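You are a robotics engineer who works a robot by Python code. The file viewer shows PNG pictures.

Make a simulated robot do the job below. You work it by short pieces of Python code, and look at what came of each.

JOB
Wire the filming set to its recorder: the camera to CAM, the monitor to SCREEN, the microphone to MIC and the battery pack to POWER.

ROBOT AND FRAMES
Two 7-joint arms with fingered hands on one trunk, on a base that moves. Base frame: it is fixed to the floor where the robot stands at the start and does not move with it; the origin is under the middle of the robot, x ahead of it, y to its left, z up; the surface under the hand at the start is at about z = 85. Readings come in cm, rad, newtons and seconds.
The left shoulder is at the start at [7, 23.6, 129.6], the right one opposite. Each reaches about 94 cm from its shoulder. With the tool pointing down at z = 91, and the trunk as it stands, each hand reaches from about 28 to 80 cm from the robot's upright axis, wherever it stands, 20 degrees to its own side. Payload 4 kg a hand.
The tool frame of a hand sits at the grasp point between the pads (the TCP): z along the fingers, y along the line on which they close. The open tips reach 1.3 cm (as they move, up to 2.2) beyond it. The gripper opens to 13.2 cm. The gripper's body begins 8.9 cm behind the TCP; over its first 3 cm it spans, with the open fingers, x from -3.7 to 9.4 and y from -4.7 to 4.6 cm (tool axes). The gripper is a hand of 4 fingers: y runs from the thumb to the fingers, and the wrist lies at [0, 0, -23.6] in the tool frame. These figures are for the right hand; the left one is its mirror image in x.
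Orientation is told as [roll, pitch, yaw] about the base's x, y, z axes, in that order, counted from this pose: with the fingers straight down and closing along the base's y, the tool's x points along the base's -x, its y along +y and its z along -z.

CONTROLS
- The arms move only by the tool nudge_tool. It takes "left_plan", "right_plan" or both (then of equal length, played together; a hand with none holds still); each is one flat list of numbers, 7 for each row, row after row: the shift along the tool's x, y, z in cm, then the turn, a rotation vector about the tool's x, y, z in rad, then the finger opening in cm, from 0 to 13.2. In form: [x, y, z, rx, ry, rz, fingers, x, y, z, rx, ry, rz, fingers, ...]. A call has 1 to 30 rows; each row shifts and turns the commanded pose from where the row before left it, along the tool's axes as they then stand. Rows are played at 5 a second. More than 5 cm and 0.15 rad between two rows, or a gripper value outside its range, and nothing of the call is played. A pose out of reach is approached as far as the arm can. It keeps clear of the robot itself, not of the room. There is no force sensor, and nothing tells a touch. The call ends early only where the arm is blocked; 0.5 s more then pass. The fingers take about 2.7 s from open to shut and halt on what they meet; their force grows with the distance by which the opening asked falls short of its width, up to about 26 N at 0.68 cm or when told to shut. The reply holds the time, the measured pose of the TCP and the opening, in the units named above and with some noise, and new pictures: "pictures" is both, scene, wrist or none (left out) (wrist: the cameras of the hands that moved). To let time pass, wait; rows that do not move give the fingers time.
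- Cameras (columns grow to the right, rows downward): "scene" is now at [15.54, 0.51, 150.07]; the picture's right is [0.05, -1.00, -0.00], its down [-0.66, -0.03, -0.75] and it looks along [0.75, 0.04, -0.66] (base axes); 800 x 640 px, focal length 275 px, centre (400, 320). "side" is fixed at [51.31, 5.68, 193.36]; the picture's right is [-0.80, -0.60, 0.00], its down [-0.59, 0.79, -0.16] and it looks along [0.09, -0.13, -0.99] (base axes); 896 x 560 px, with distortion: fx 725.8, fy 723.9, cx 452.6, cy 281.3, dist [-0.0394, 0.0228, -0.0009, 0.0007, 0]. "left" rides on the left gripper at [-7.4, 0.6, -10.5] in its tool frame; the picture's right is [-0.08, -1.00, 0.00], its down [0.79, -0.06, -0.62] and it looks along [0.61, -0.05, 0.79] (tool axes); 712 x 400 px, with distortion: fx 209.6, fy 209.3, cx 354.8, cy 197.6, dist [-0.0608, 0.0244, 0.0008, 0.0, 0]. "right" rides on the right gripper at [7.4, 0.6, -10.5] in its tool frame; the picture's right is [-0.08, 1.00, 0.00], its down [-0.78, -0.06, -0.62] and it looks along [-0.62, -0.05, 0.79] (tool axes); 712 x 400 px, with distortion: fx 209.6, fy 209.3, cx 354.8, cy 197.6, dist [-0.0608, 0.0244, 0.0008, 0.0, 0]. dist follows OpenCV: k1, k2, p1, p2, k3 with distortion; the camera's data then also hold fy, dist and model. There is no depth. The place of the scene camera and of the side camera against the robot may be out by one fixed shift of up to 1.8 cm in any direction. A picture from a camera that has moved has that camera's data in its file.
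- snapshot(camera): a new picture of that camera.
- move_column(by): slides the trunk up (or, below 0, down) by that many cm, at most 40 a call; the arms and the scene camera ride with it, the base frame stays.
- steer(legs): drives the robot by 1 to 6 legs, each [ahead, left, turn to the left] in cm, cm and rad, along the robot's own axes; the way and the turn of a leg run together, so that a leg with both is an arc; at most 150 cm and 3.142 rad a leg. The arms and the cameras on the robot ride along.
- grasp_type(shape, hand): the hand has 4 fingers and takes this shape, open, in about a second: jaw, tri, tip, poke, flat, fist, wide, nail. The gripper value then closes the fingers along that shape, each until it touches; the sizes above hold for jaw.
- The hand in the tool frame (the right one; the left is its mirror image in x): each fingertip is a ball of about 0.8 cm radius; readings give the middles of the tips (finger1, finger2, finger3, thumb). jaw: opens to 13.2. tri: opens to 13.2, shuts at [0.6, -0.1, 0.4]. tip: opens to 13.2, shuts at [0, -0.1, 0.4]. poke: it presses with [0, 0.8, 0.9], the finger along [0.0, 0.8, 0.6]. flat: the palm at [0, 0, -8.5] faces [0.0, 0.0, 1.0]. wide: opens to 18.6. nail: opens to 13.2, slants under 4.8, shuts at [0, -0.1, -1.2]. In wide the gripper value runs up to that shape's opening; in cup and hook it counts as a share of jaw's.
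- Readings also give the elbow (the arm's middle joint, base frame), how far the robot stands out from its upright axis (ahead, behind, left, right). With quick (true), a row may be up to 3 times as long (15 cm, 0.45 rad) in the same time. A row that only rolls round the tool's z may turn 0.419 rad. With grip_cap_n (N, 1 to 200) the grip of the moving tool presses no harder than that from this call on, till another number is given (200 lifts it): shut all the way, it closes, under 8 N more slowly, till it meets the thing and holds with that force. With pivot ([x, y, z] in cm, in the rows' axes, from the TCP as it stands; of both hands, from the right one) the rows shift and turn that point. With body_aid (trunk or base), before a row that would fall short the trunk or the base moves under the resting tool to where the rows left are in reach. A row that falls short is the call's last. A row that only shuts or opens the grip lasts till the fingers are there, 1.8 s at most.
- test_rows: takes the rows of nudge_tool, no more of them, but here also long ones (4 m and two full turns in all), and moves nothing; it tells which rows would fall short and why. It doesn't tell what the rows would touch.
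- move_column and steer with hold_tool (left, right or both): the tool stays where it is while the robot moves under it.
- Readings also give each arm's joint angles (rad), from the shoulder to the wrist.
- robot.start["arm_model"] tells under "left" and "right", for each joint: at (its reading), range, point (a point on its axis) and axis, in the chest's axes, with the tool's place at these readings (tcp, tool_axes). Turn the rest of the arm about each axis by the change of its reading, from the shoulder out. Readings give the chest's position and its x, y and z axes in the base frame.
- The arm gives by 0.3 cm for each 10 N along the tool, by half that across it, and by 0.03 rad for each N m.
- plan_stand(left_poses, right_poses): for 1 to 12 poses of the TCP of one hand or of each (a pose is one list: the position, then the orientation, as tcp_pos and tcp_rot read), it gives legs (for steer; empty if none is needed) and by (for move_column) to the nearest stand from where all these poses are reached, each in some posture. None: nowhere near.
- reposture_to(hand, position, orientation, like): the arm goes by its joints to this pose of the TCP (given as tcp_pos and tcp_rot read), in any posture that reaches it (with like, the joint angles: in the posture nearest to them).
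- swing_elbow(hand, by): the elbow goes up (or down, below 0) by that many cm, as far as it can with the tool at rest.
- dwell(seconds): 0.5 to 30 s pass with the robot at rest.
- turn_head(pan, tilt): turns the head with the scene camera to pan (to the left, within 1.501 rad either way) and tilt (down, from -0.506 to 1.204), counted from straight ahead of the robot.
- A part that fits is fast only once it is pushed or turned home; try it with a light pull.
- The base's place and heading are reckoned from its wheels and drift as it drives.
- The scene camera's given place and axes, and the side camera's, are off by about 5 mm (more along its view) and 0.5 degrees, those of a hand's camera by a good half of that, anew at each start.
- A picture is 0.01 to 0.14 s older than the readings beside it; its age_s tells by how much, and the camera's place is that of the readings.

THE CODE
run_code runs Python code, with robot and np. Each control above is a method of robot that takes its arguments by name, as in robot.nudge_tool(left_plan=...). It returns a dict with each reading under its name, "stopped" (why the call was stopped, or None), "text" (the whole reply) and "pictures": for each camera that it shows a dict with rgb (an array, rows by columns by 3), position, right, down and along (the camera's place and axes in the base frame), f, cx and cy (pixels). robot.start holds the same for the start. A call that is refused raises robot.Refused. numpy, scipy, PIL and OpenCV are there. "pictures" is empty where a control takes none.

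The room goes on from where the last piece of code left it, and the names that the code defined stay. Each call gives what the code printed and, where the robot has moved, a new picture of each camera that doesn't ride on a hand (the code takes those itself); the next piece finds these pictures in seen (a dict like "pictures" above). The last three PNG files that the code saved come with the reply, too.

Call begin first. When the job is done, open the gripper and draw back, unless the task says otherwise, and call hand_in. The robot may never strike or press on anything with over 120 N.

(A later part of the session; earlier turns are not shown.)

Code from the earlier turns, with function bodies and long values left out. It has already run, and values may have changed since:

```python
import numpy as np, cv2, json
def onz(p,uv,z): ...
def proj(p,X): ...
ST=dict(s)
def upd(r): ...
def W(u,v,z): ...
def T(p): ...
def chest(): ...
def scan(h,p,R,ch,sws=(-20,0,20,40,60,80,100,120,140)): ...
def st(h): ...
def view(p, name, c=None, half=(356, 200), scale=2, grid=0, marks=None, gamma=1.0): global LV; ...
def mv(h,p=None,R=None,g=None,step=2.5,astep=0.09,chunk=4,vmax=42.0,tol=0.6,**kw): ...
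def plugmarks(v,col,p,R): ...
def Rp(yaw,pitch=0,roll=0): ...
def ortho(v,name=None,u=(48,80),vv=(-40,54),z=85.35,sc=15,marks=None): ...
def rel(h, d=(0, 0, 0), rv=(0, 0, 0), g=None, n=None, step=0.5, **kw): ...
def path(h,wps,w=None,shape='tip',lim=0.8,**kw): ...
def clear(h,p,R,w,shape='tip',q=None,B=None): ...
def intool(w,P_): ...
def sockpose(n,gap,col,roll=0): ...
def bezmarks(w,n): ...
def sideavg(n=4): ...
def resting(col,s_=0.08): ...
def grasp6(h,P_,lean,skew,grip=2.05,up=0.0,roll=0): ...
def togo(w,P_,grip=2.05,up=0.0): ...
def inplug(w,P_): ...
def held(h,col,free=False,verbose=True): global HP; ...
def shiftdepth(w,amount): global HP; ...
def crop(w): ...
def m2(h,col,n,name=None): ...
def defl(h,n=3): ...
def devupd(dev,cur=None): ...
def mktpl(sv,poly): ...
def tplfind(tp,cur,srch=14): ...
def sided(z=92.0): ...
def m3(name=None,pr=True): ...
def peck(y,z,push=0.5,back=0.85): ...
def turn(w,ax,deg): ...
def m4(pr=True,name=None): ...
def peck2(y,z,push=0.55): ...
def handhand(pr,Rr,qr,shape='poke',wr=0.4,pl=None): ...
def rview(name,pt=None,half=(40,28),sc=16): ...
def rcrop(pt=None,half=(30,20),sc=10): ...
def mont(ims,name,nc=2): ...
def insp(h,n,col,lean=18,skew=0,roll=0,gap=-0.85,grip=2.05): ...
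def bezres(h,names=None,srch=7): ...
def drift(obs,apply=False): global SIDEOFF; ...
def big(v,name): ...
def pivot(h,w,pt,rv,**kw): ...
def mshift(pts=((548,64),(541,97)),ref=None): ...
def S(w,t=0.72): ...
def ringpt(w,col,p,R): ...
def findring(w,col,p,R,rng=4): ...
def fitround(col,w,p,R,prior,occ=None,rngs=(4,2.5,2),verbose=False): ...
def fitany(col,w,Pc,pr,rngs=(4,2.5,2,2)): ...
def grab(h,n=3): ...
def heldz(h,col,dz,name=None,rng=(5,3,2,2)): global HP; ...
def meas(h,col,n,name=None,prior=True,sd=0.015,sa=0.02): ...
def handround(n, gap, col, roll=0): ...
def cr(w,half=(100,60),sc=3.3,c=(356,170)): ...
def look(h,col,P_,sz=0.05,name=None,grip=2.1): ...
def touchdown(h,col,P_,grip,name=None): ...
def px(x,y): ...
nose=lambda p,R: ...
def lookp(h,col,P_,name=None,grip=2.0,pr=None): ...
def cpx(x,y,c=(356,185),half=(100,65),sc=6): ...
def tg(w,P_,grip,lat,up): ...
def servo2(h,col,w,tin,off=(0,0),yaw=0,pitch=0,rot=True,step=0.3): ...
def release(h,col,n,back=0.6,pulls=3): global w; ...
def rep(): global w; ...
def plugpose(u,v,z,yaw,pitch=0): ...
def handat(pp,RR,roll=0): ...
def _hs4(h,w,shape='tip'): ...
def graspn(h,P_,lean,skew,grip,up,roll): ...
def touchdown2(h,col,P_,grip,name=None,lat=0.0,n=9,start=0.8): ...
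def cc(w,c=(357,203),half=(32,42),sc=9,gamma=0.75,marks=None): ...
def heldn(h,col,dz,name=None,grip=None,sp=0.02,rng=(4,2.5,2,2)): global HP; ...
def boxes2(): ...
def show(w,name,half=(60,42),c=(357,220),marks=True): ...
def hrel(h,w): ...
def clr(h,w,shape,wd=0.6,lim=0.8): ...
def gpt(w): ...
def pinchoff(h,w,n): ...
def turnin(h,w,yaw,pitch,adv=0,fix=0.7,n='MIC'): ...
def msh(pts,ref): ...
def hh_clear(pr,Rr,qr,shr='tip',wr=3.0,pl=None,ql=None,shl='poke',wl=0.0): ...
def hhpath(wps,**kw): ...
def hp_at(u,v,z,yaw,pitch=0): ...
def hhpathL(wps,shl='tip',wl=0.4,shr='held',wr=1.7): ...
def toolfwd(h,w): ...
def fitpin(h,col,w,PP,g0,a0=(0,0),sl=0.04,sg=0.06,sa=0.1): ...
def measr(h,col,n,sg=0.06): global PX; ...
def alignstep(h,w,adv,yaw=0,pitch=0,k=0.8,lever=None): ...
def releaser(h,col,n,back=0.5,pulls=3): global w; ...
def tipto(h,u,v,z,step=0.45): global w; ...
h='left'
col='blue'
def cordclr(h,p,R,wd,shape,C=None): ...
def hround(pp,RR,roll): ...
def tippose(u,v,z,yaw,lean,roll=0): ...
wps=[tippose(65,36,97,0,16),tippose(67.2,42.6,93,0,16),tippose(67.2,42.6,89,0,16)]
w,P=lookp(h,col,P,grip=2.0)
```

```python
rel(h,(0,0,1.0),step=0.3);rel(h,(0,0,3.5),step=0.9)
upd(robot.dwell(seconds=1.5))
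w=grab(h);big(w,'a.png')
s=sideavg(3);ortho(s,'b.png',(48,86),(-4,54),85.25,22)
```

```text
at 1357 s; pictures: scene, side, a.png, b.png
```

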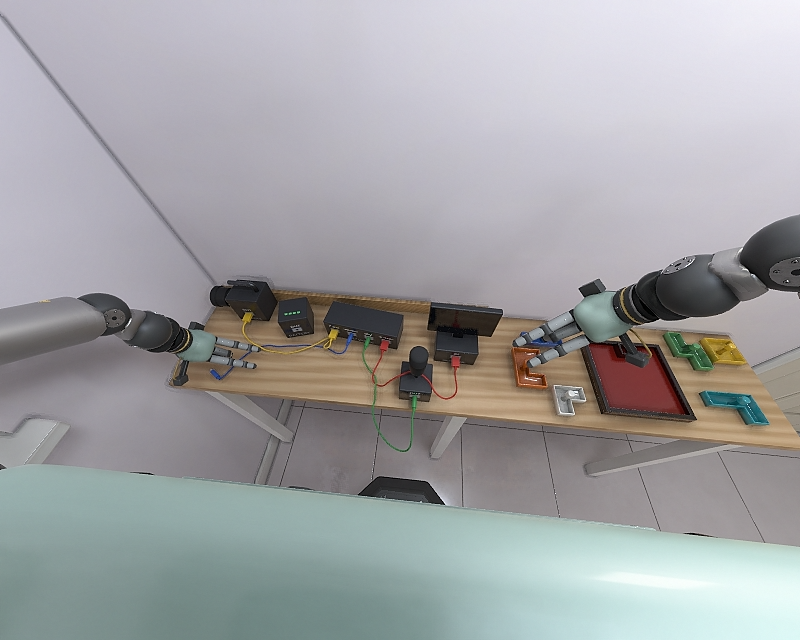

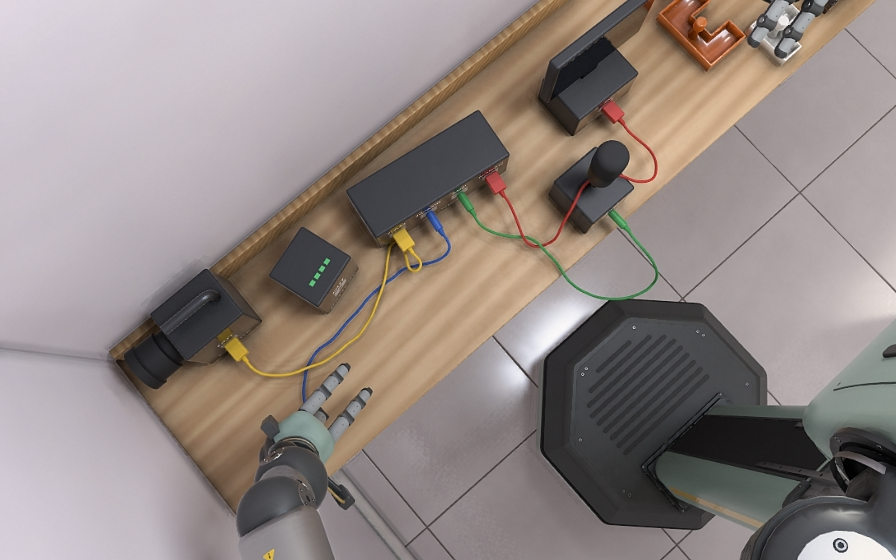

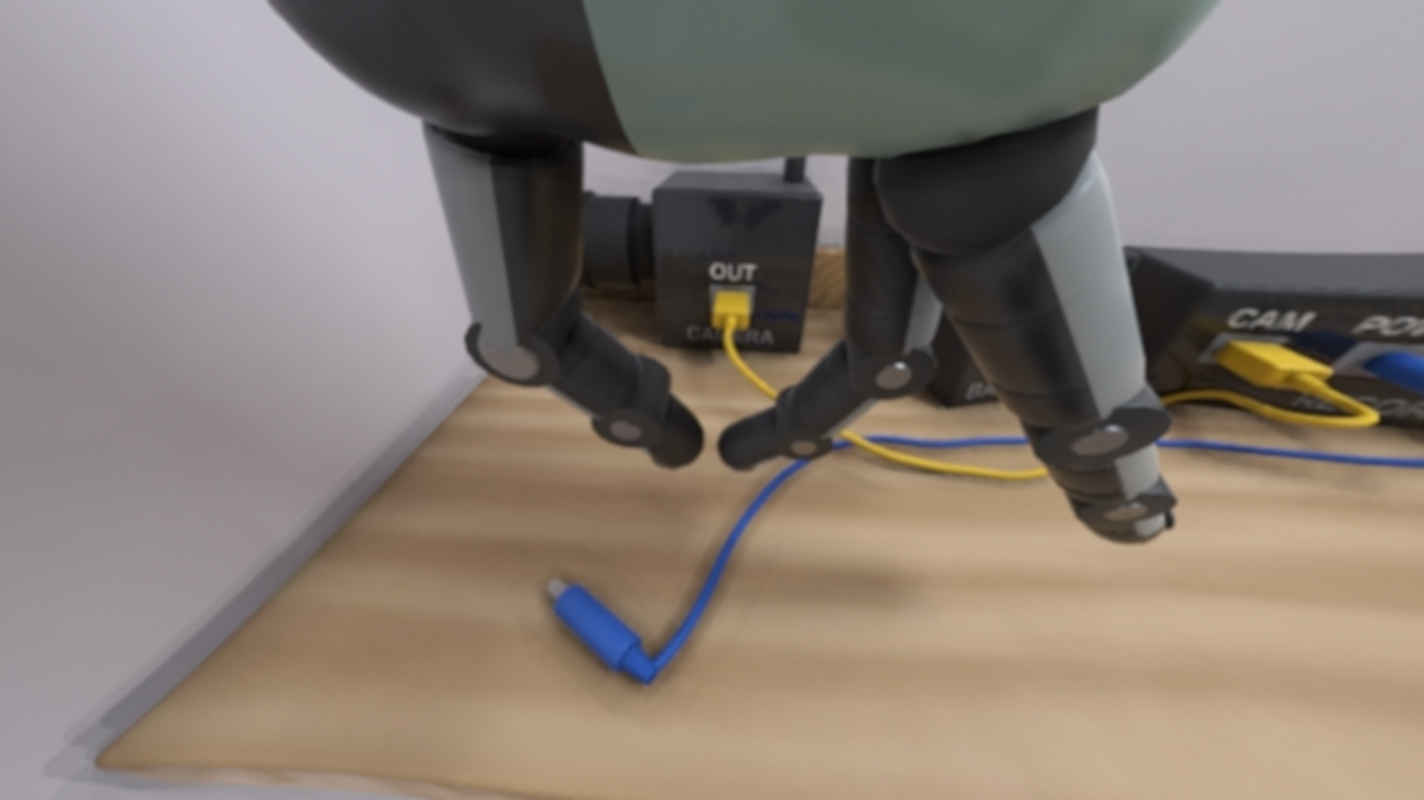

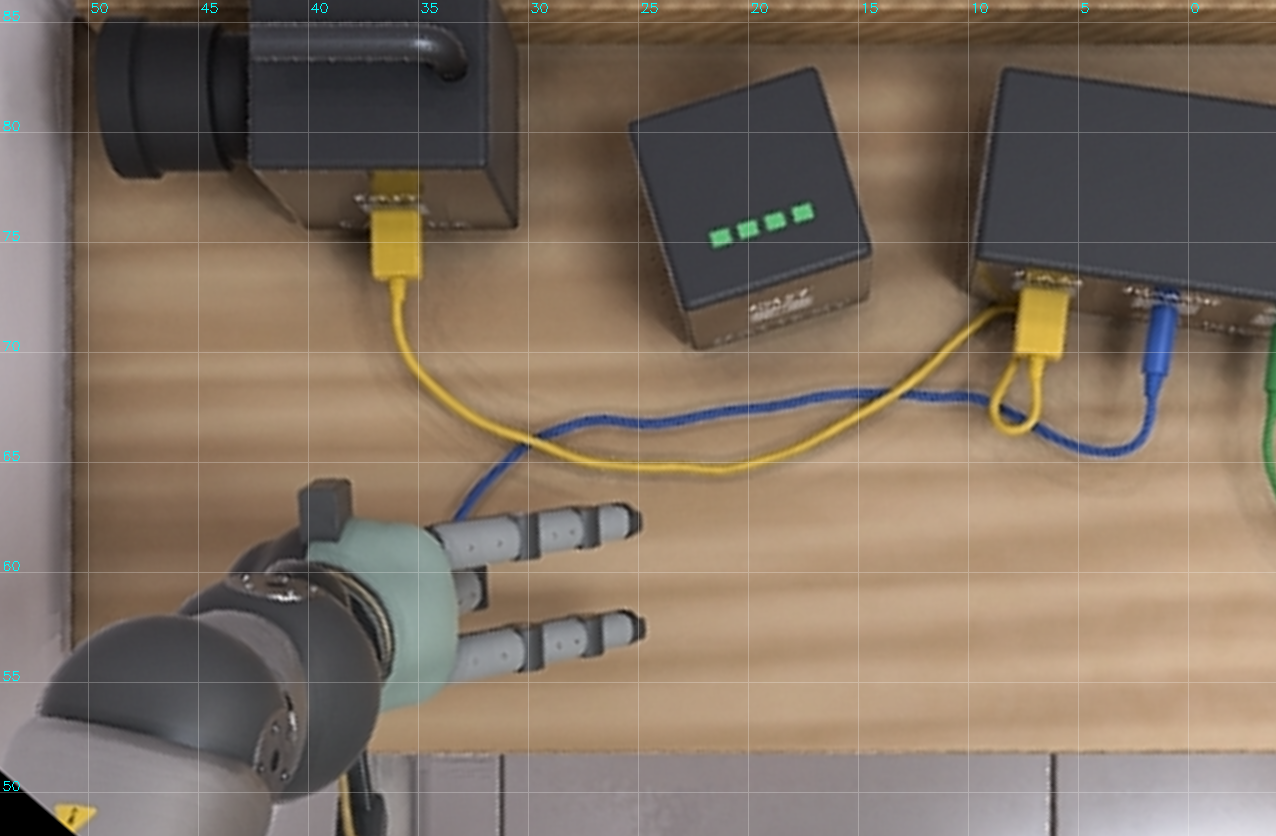

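```python
def op(x,y,z): return np.ravel(onz(w,(711-x/2,399-y/2),z))
a=op(567,596,85.6);b=op(625,655,85.6);print(T(a),T(b));yw=np.degrees(np.arctan2(*(T(a)-T(b))[[1,0]]));print(yw)
P=(np.r_[a[:2],85.6],Rp(yw))
w,P=lookp(h,col,P,grip=2.45);c=proj(w,P[0]).ravel();view(w,'a.png',c+[-25,-5],(70,45),9,20,marks=plugmarks(w,col,*P))
BC=np.array([op(x,y,z) for x,y,z in [(650,678,85.5),(672,650,85.4),(697,610,85.3),(718,565,85.2),(742,522,85.2),(780,480,85.2),(805,460,85.2)]])
print([ (P[1].T@(x-P[0])).round(1) for x in BC])
BCd=np.vstack([a+(b-a)*t for a,b in zip(BC[1:-1],BC[2:]) for t in np.linspace(0,1,5)])
for skew in (0,5,10):
    p,R=graspn(h,P,0,skew,2.5,0.4,-5)
    print(skew,{k:round(float(x),1) for k,x in clear(h,p,R,1.75,'nail').items() if x<1.5 and k[1]!='table'},cordclr(h,p,R,1.75,'nail'),cordclr(h,p,R,1.75,'nail',BCd),scan(h,p,R,chest(),(100,120)))
```

```text
[57.    40.373 85.6  ] [55.294 37.906 85.6  ]
55.3269614211072
plug [56.91 40.38 85.61] [58.4  3.2 -0.1] tips z [91.68 90.79 92.93 91.  ] w 0.47 to go [-4.14  2.73 -5.43]
thumb, finger in plug frame [-1.41 -4.39  5.48] [-3.19 -5.54  5.37]
[array([-4. ,  0.1,  0.1]), array([-4., -1.,  0.]), array([-3.8, -2.5, -0.1]), array([-3.3, -4.4, -0.2]), array([-2.9, -6.7, -0.3]), array([-3. , -9.8, -0.3]), array([ -3.4, -11.7,  -0.2])]
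0 {} ('f3', 1.4) ('f2tip', 0.5) 0.49( 37,129) 0.72( 38,134)
5 {} ('f1', 1.5) ('f2tip', 0.6) 0.50( 37,129) 0.72( 38,134)
10 {} ('f1', 1.2) ('f1', 0.5) 0.50( 37,129) 0.72( 38,134)
at 1357 s; pictures: scene, side, a.png
```

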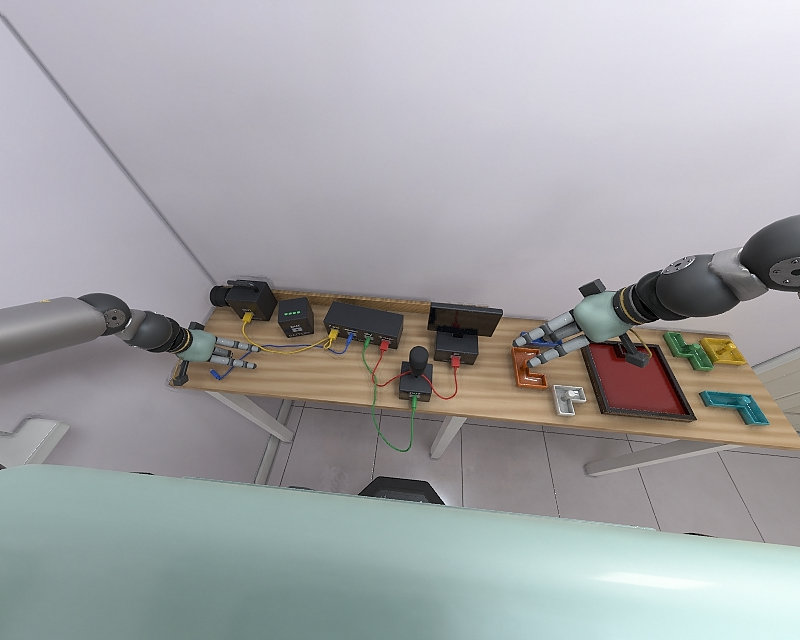

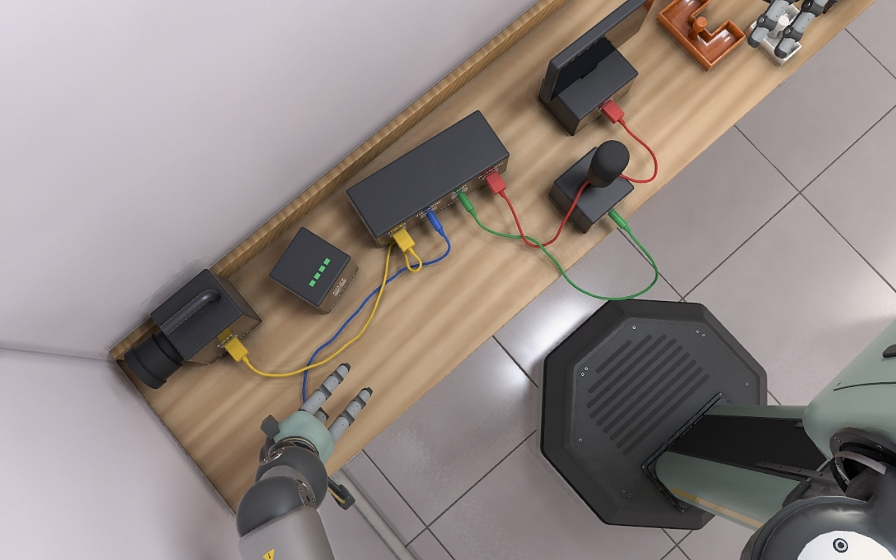

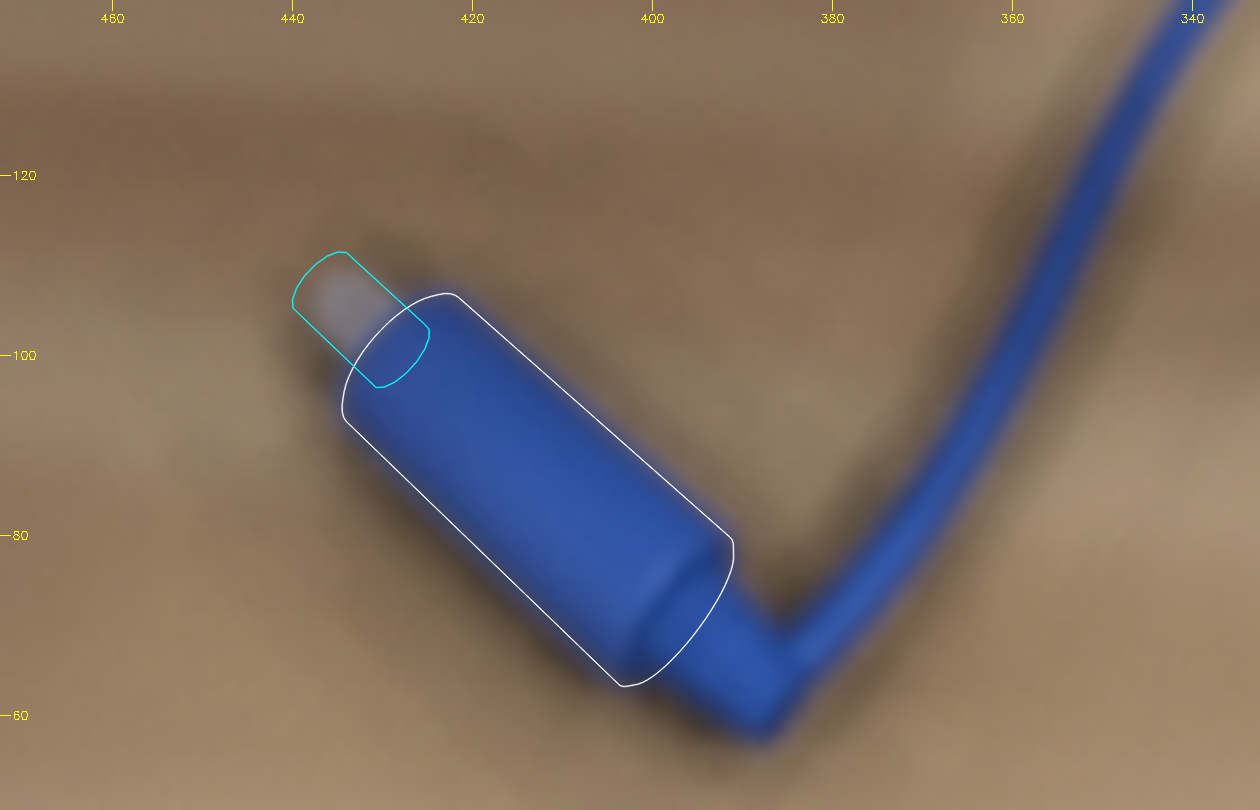

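```python
p,R=graspn(h,(P[0],Rp(58)),0,1,2.5,0.4,-5)
wps=[(p+[0,0,8],R),(p+[0,0,3.5],R)]
print(path(h,wps,1.75,'nail',lim=1.5));hhpathL(wps)
mv(h,*wps[0])
upd(robot.grasp_type(shape='nail',hand='left'))
rel(h,g=1.75,n=4,grip_cap_n=30)
mv(h,*wps[1],step=1.2);st(h)
w,P=lookp(h,col,P,name='b.png',grip=2.5);big(w,'a.png')
```

```text
clear left [] jmargin 0.50
every row is in reach
True
hand-hand, elbow v [(33.1, 'upper', 'upper', 40), (33.1, 'upper', 'upper', 39)]
left uvz [55.82 38.05 88.51] yaw 59.1 lean 0.2 roll -5.0 w 1.76 elbow [ 30.  39. 137.] q [1.145, 1.36, -1.794, 1.477, -0.841, 0.002, 1.14] chest [ 15.2 -17.8 141.7]
plug [56.65 40.14 85.6 ] [57.7  2.9 -0.1] tips z [90.22 89.74 90.56 89.56] w 1.76 to go [-0.32 -0.06 -4.18]
thumb, finger in plug frame [-2.1   1.59  4.08] [-2.03 -2.08  4.25]
at 1367 s; pictures: scene, side, b.png, a.png
```

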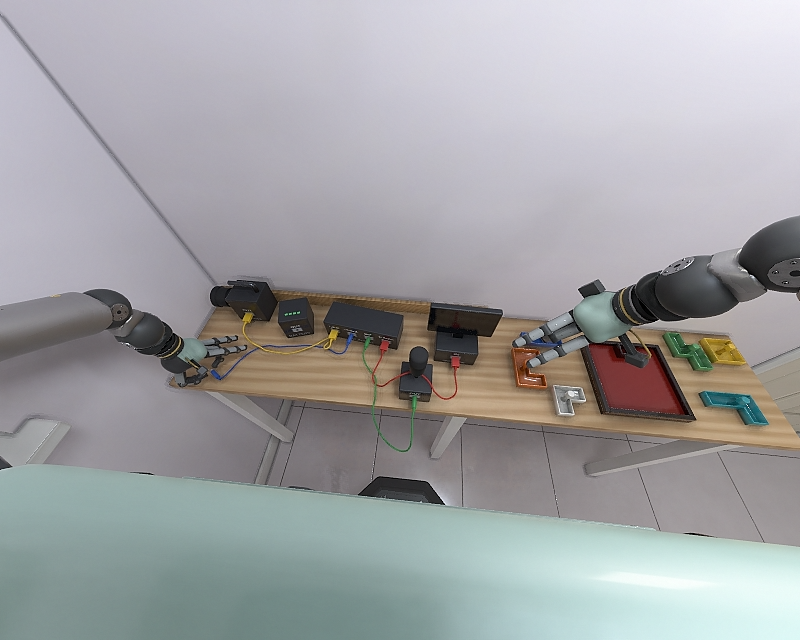

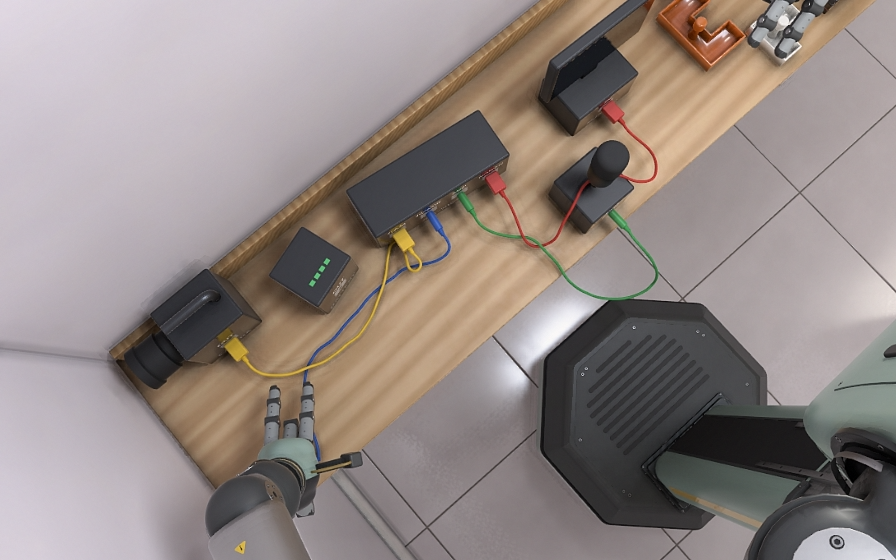

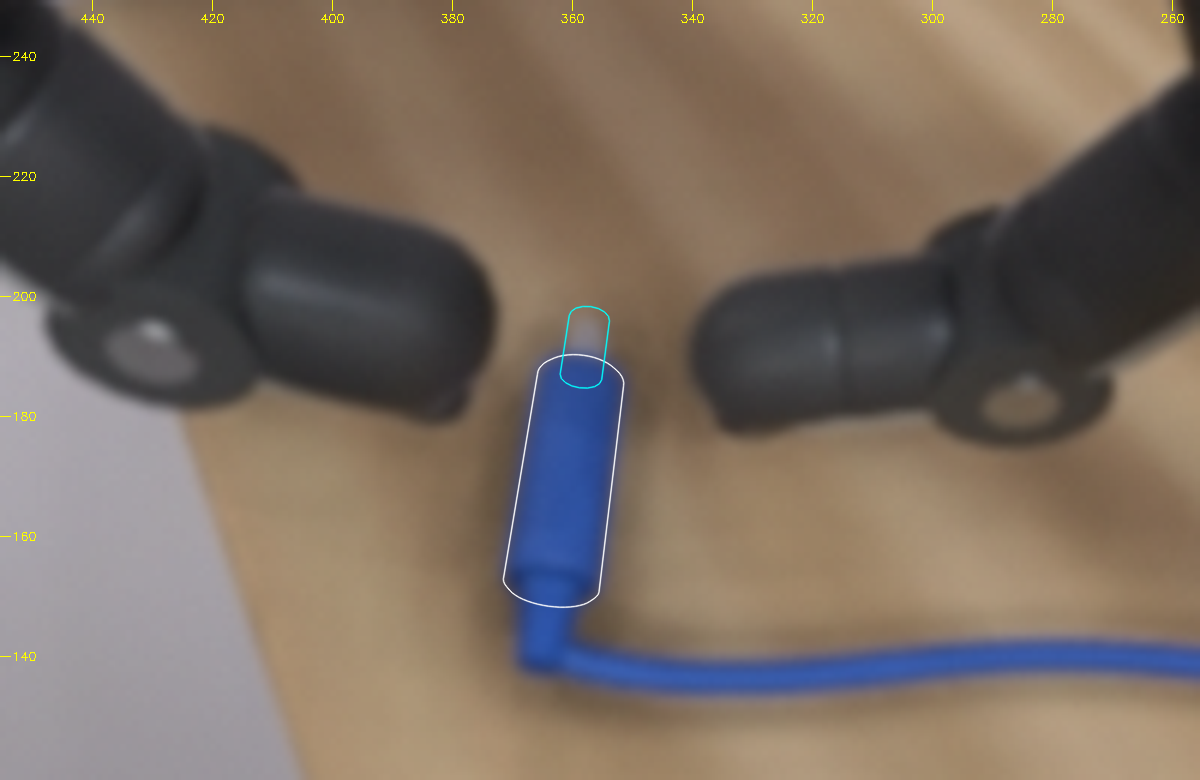

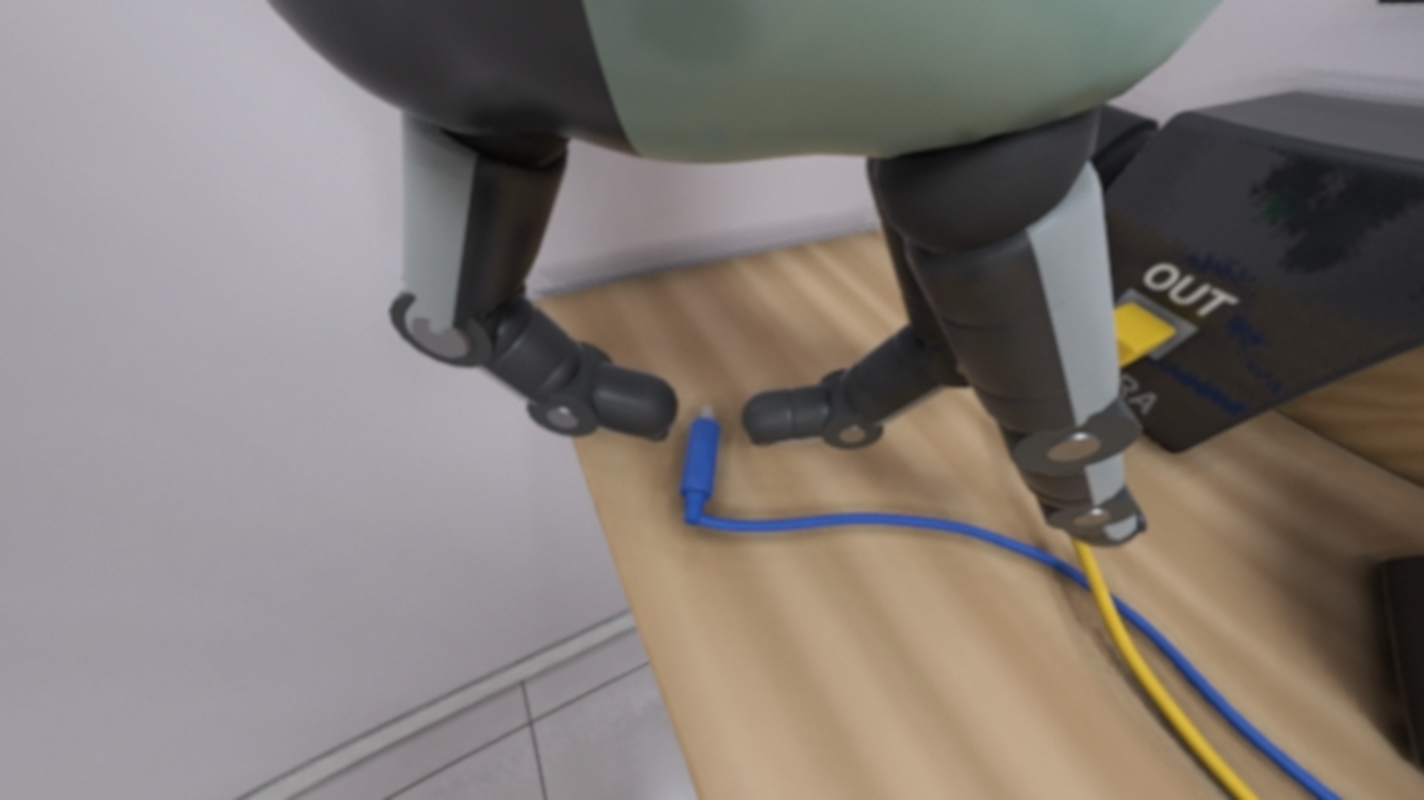

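```python
w,P=touchdown2(h,col,P,2.45,name='b.png');big(w,'a.png');st(h)
```

```text
plug [56.65 40.14 85.6 ] [57.8  2.8 -0.1] tips z [90.23 89.75 90.57 89.57] w 1.76 to go [-0.3  -0.01 -4.18]
thumb, finger in plug frame [-2.11  1.58  4.08] [-2.04 -2.09  4.25]
plug [56.61 40.18 85.6 ] [57.9  2.1 -0.1] tips z [87.44 86.97 87.78 86.79] w 1.76 to go [-0.01  0.   -1.37]
thumb, finger in plug frame [-2.42  1.82  1.28] [-2.37 -1.85  1.45]
85.06(0.00) [86.25 86.07] 84.97(0.05) [86.23 86.05] 84.86(0.09) [86.1  85.92] 84.70(0.07) [85.88 85.81] 84.74(0.24) [85.94 85.89] 
plug [56.7  40.14 85.6 ] [57.9  1.4 -0.1] tips z [86.41 85.97 86.75 85.96] w 1.79 to go [-0.08 -0.09 -0.42]
thumb, finger in plug frame [-2.36  1.83  0.41] [-2.28 -1.86  0.43]
left uvz [55.54 37.98 84.78] yaw 59.2 lean 0.3 roll -4.6 w 1.79 elbow [ 32.  38. 136.] q [1.141, 1.288, -1.908, 1.398, -0.733, 0.03, 1.159] chest [ 15.  -18.  141.7]
at 1375 s; pictures: scene, side, b.png, a.png
```

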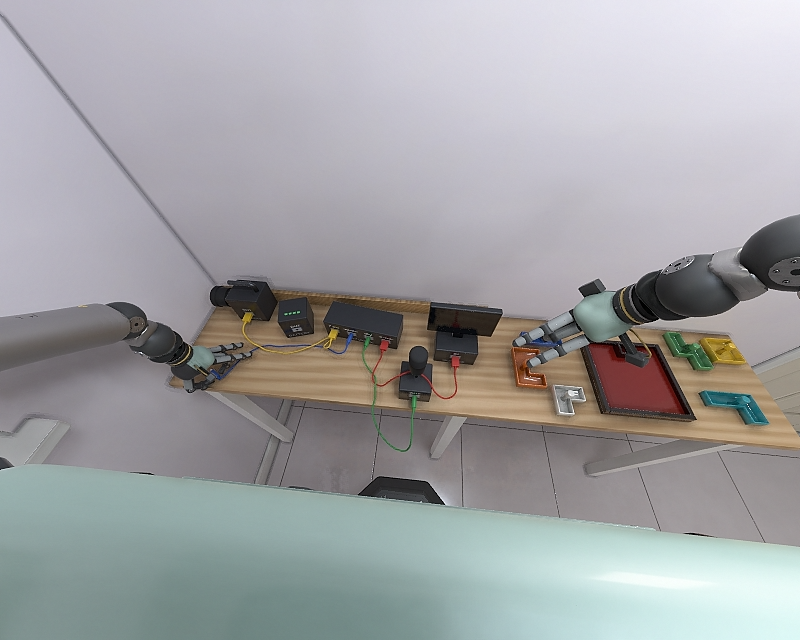

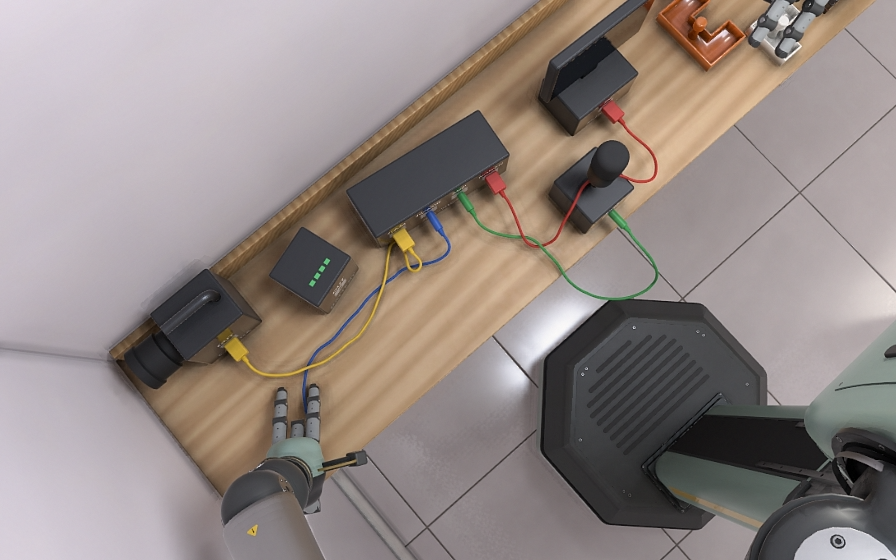

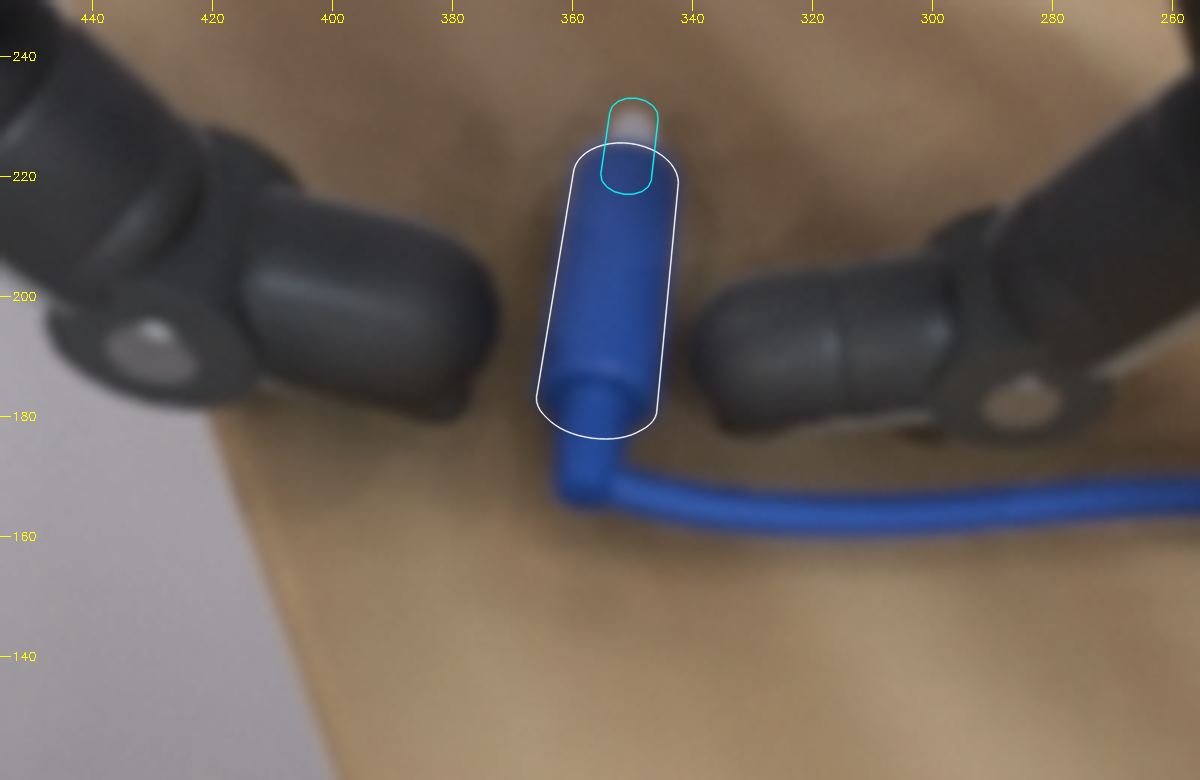

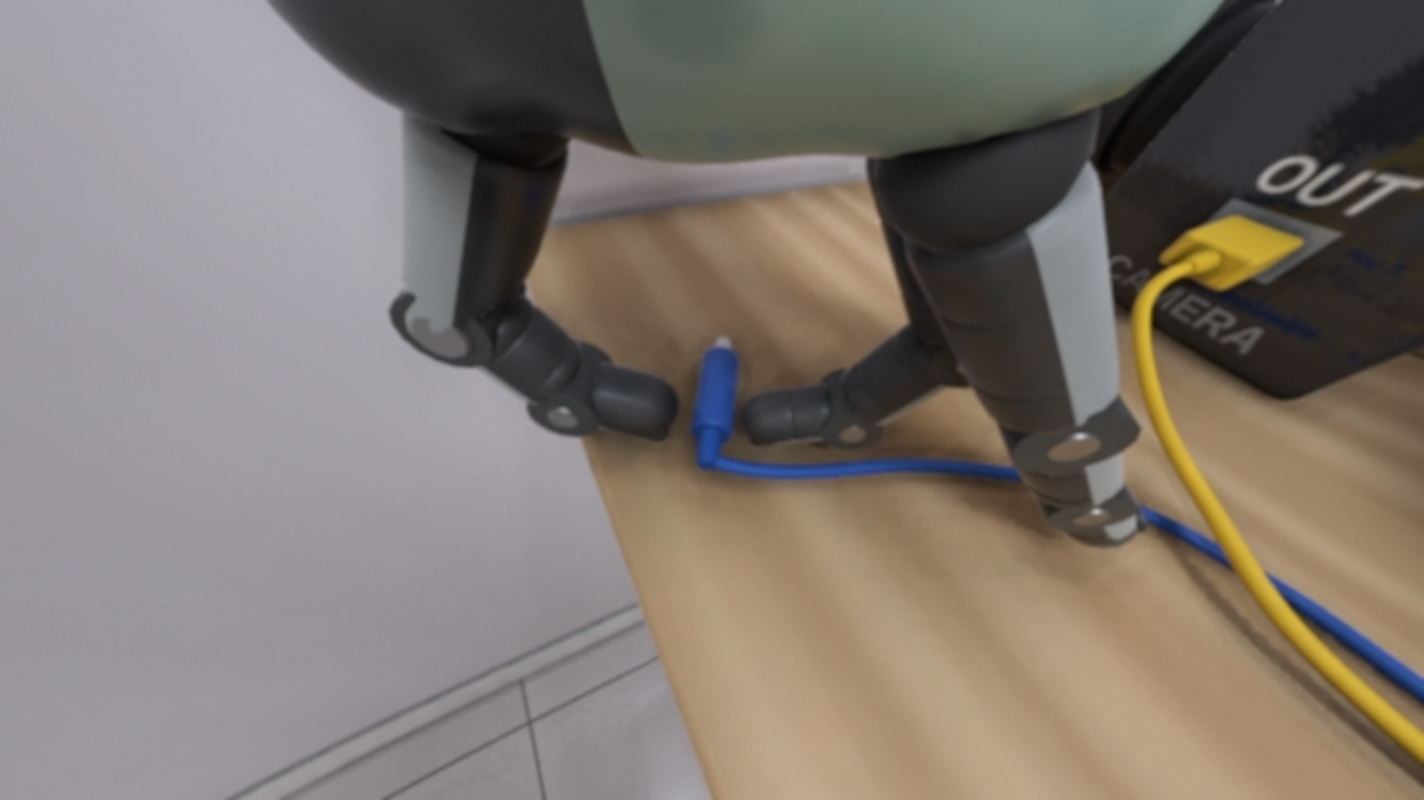

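```python
rel(h,np.array([0,0,0.1])-P[1][:,0]*0.12)
rel(h,g=0,n=3,grip_cap_n=5)
w,P=lookp(h,col,P,grip=2.45);HP=intool(w,P)
rel(h,(0,0,1.3),step=0.45)
w=heldn(h,col,0.42,name='a.png',grip=2.4)
rel(h,n=3,grip_cap_n=16)
w=heldn(h,col,0.52,name='b.png');big(w,'c.png');print(ST['left_fingertips'])
```

```text
plug [56.49 40.25 85.6 ] [56.8  1.7 -0. ] tips z [85.76 85.91 85.64 85.88] w 0.71 to go [-0.08  0.07 -0.36]
thumb, finger in plug frame [-2.51  1.09  0.35] [-2.41 -1.3   0.37]
plug [56.48 40.22 86.62] [57.4  1.2 -4.9] in hand yaw,pitch [-1.9  0.8] w 0.7 thumb, finger in plug frame [-2.53  1.06  0.51] [-2.45 -1.32  0.32]
plug [56.47 40.22 86.59] [57.2  1.7 -4.8] in hand yaw,pitch [-2.1  1.2] w 0.53 thumb, finger in plug frame [-2.57  0.97  0.68] [-2.44 -1.32  0.36]
[[-2.36, 7.78, 0.27], [-0.02, 0.97, -1.06], [2.25, 8.45, 0.26], [-0.07, -1.33, -1.38]]
at 1381 s; pictures: scene, side, a.png, b.png, c.png
```

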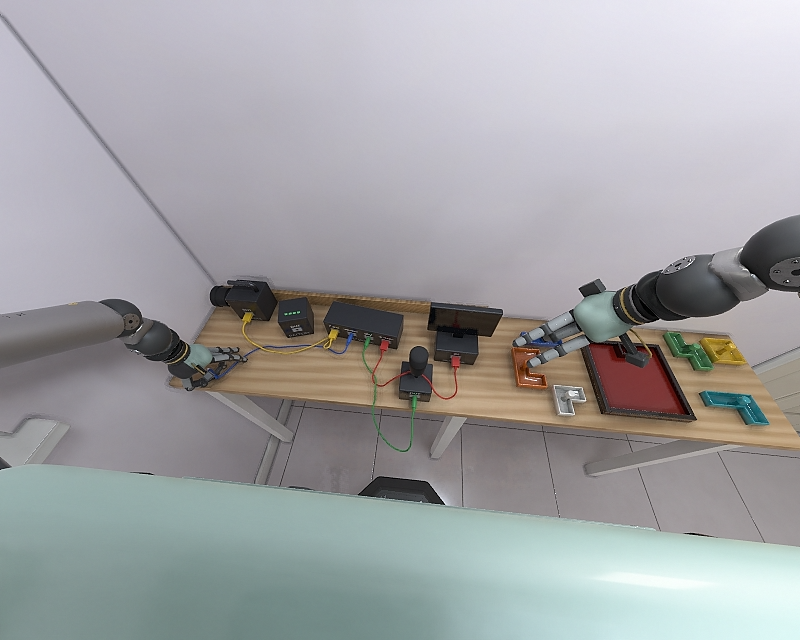

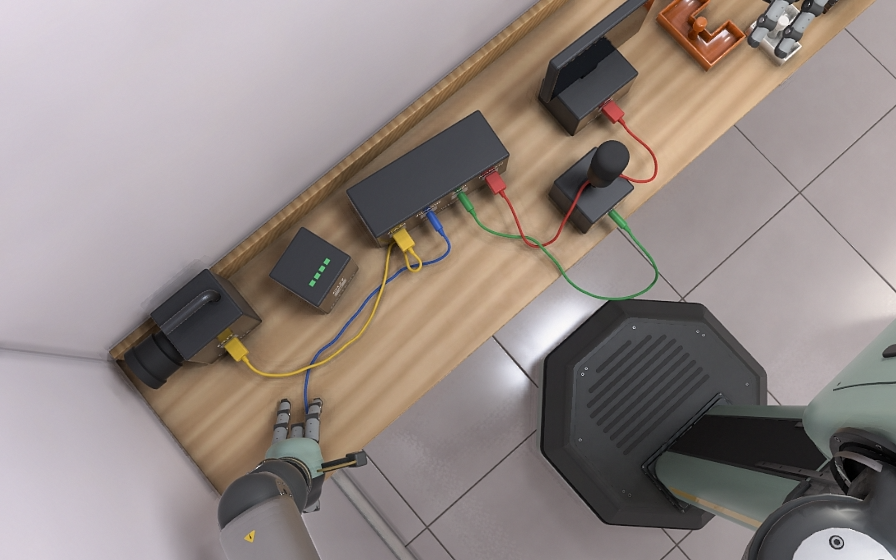

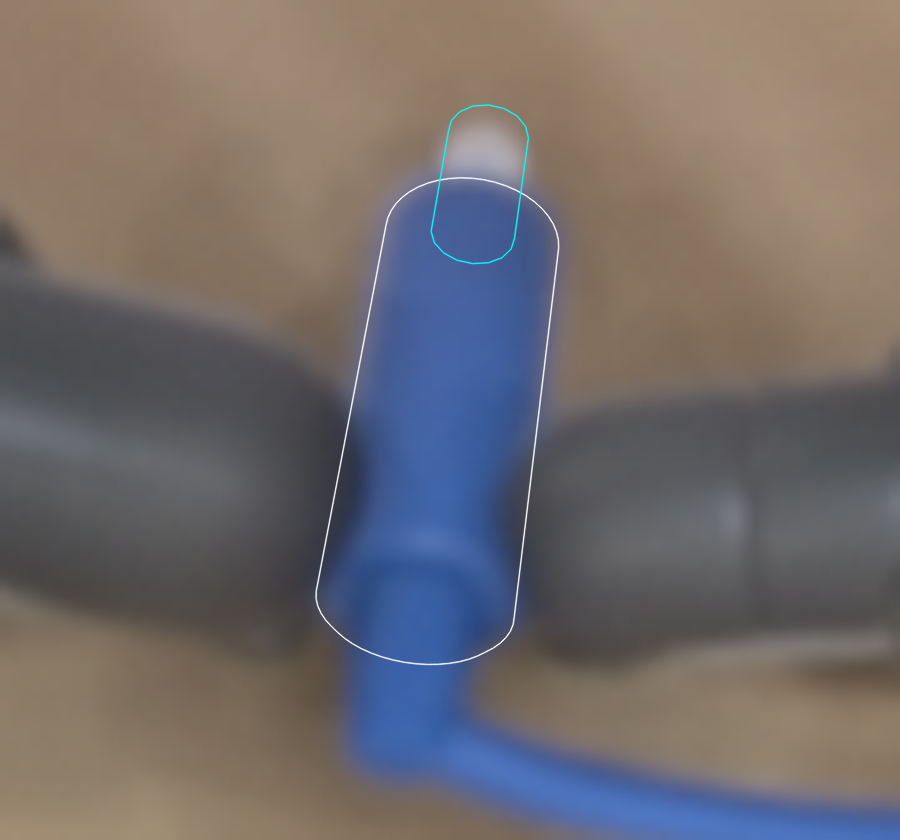

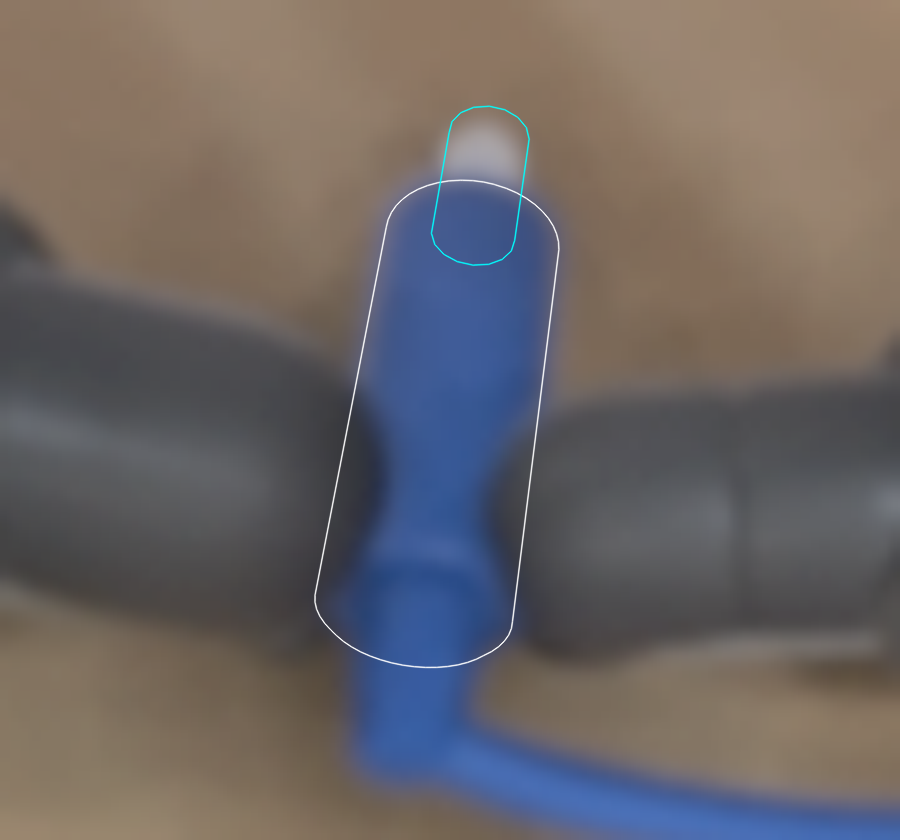

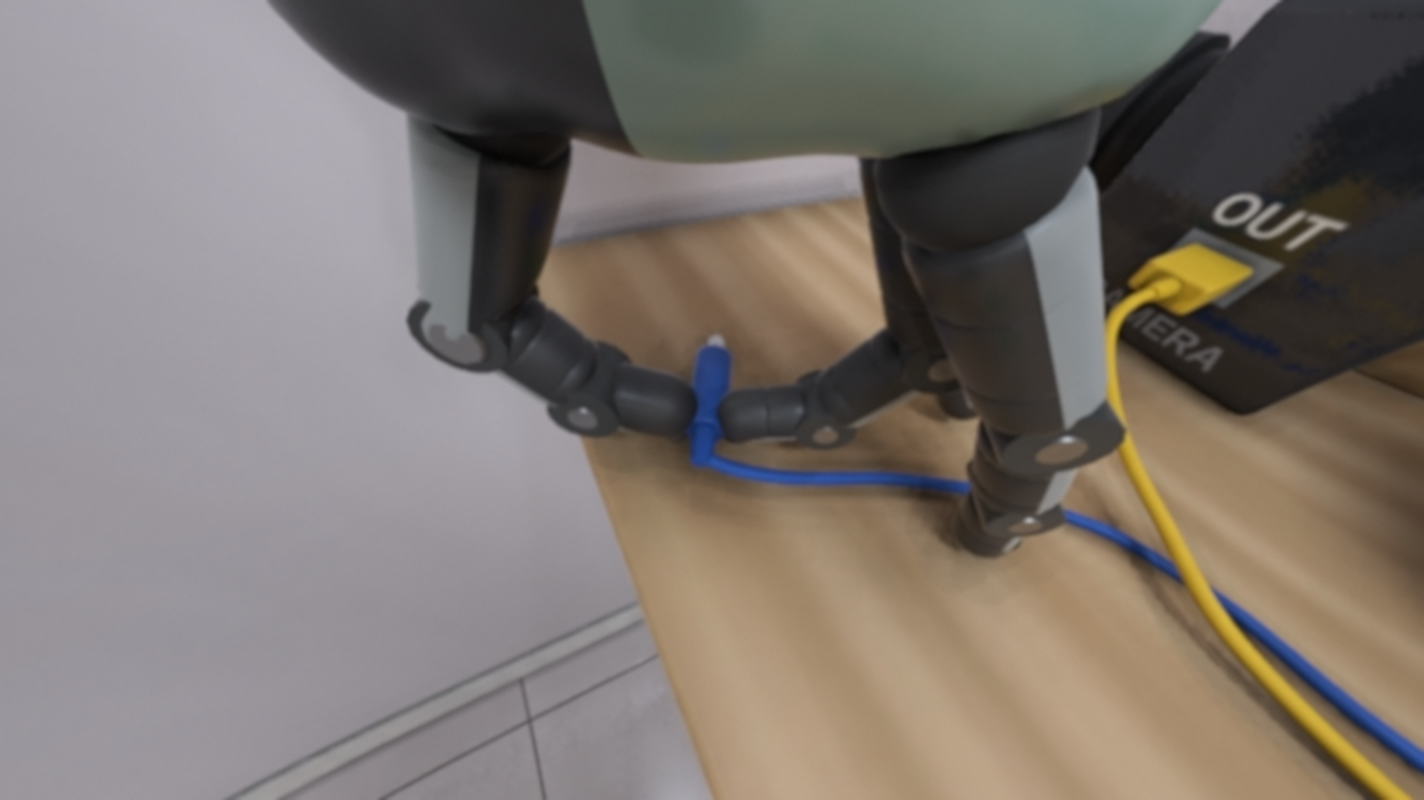

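```python
n='BAT'
wps=[hround(*plugpose(57,39.5,89.5,55),-10),hround(*plugpose(58.5,33,91,40),-25),hround(*plugpose(61,24,91,25),-40),hround(*plugpose(64.5,16.8,90,16),-42),hround(*sockpose(n,2.0,col),-42)]
print(path(h,wps,0.6,'nailheld',lim=1.5));hhpathL(wps,'nailheld',0.6)
for roll in (-35,-42,-48):
    pp,RR=hround(*sockpose('BAT',-0.95,col),roll)
    print(roll,T(pp).round(1),{k:round(float(x),1) for k,x in clear(h,pp,RR,0.6,'nailheld').items() if x<1.5},{k:round(float(x),1) for k,x in clear(h,pp,RR,1.5,'nail').items() if x<1.5})
```

```text
clear left [(('thtip', 'table'), (1.49, 5.0)), (('th', 'table'), (1.49, 5.0))] jmargin 0.67
every row is in reach
True
hand-hand, elbow v [(33.1, 'upper', 'upper', 39), (33.1, 'upper', 'upper', 40), (33.1, 'upper', 'upper', 39), (33.1, 'upper', 'upper', 37), (33.1, 'upper', 'upper', 35)]
-35 [69.  17.1 88.7] {('f3', 'rec'): 0.6, ('palm', 'bat'): 1.3, ('f2tip', 'bat'): 1.4, ('f2', 'bat'): 1.2, ('f3', 'bat'): -0.3} {('palm', 'bat'): 1.3, ('f2tip', 'bat'): 1.4, ('f2', 'bat'): 1.2, ('f3', 'bat'): 1.2}
-42 [69.  17.1 88.8] {('palm', 'bat'): 1.2, ('f2tip', 'bat'): 1.4, ('f2', 'bat'): 1.2, ('f3', 'bat'): -0.0, ('thtip', 'table'): 1.5, ('th', 'table'): 1.5} {('palm', 'bat'): 1.2, ('f2tip', 'bat'): 1.4, ('f2', 'bat'): 1.2, ('thtip', 'table'): 1.2, ('th', 'table'): 1.2}
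-48 [69.  17.  88.8] {('palm', 'bat'): 1.3, ('f2tip', 'bat'): 1.4, ('f2', 'bat'): 1.2, ('f3', 'bat'): 0.3, ('thtip', 'table'): 1.2, ('th', 'table'): 1.2} {('palm', 'bat'): 1.3, ('f2tip', 'bat'): 1.4, ('f2', 'bat'): 1.3, ('thtip', 'table'): 0.8, ('th', 'table'): 0.8}
at 1381 s; pictures: scene, side
```

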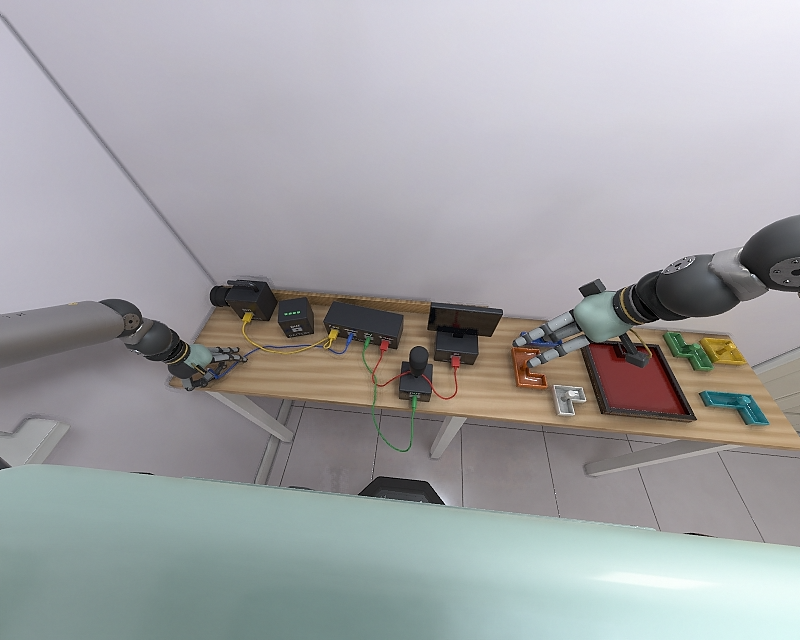

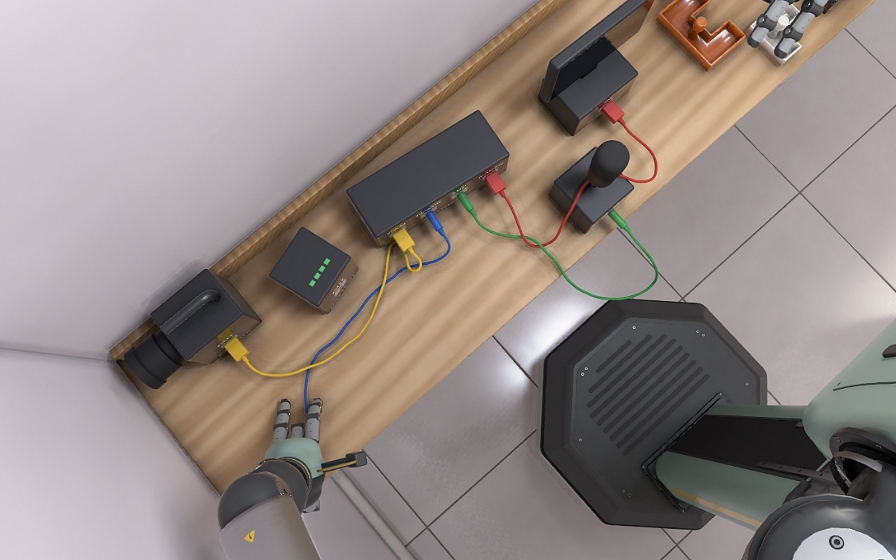

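```python
for x in wps[:3]: mv(h,*x,step=1.3,astep=0.08)
w=heldn(h,col,0.52,name='b.png');big(w,'a.png');st(h)
```

```text
plug [60.99 23.85 90.64] [ 25.    1.2 -40. ] in hand yaw,pitch [-3.   2.5] w 0.49 thumb, finger in plug frame [-2.51  0.94  0.68] [-2.36 -1.35  0.35]
left uvz [58.91 22.13 90.34] yaw 28.1 lean -3.7 roll -39.9 w 0.49 elbow [ 30.  39. 136.] q [1.047, 1.353, -1.834, 1.539, -0.394, 0.497, 0.712] chest [ 15.2 -17.8 141.7]
at 1387 s; pictures: scene, side, b.png, a.png
```

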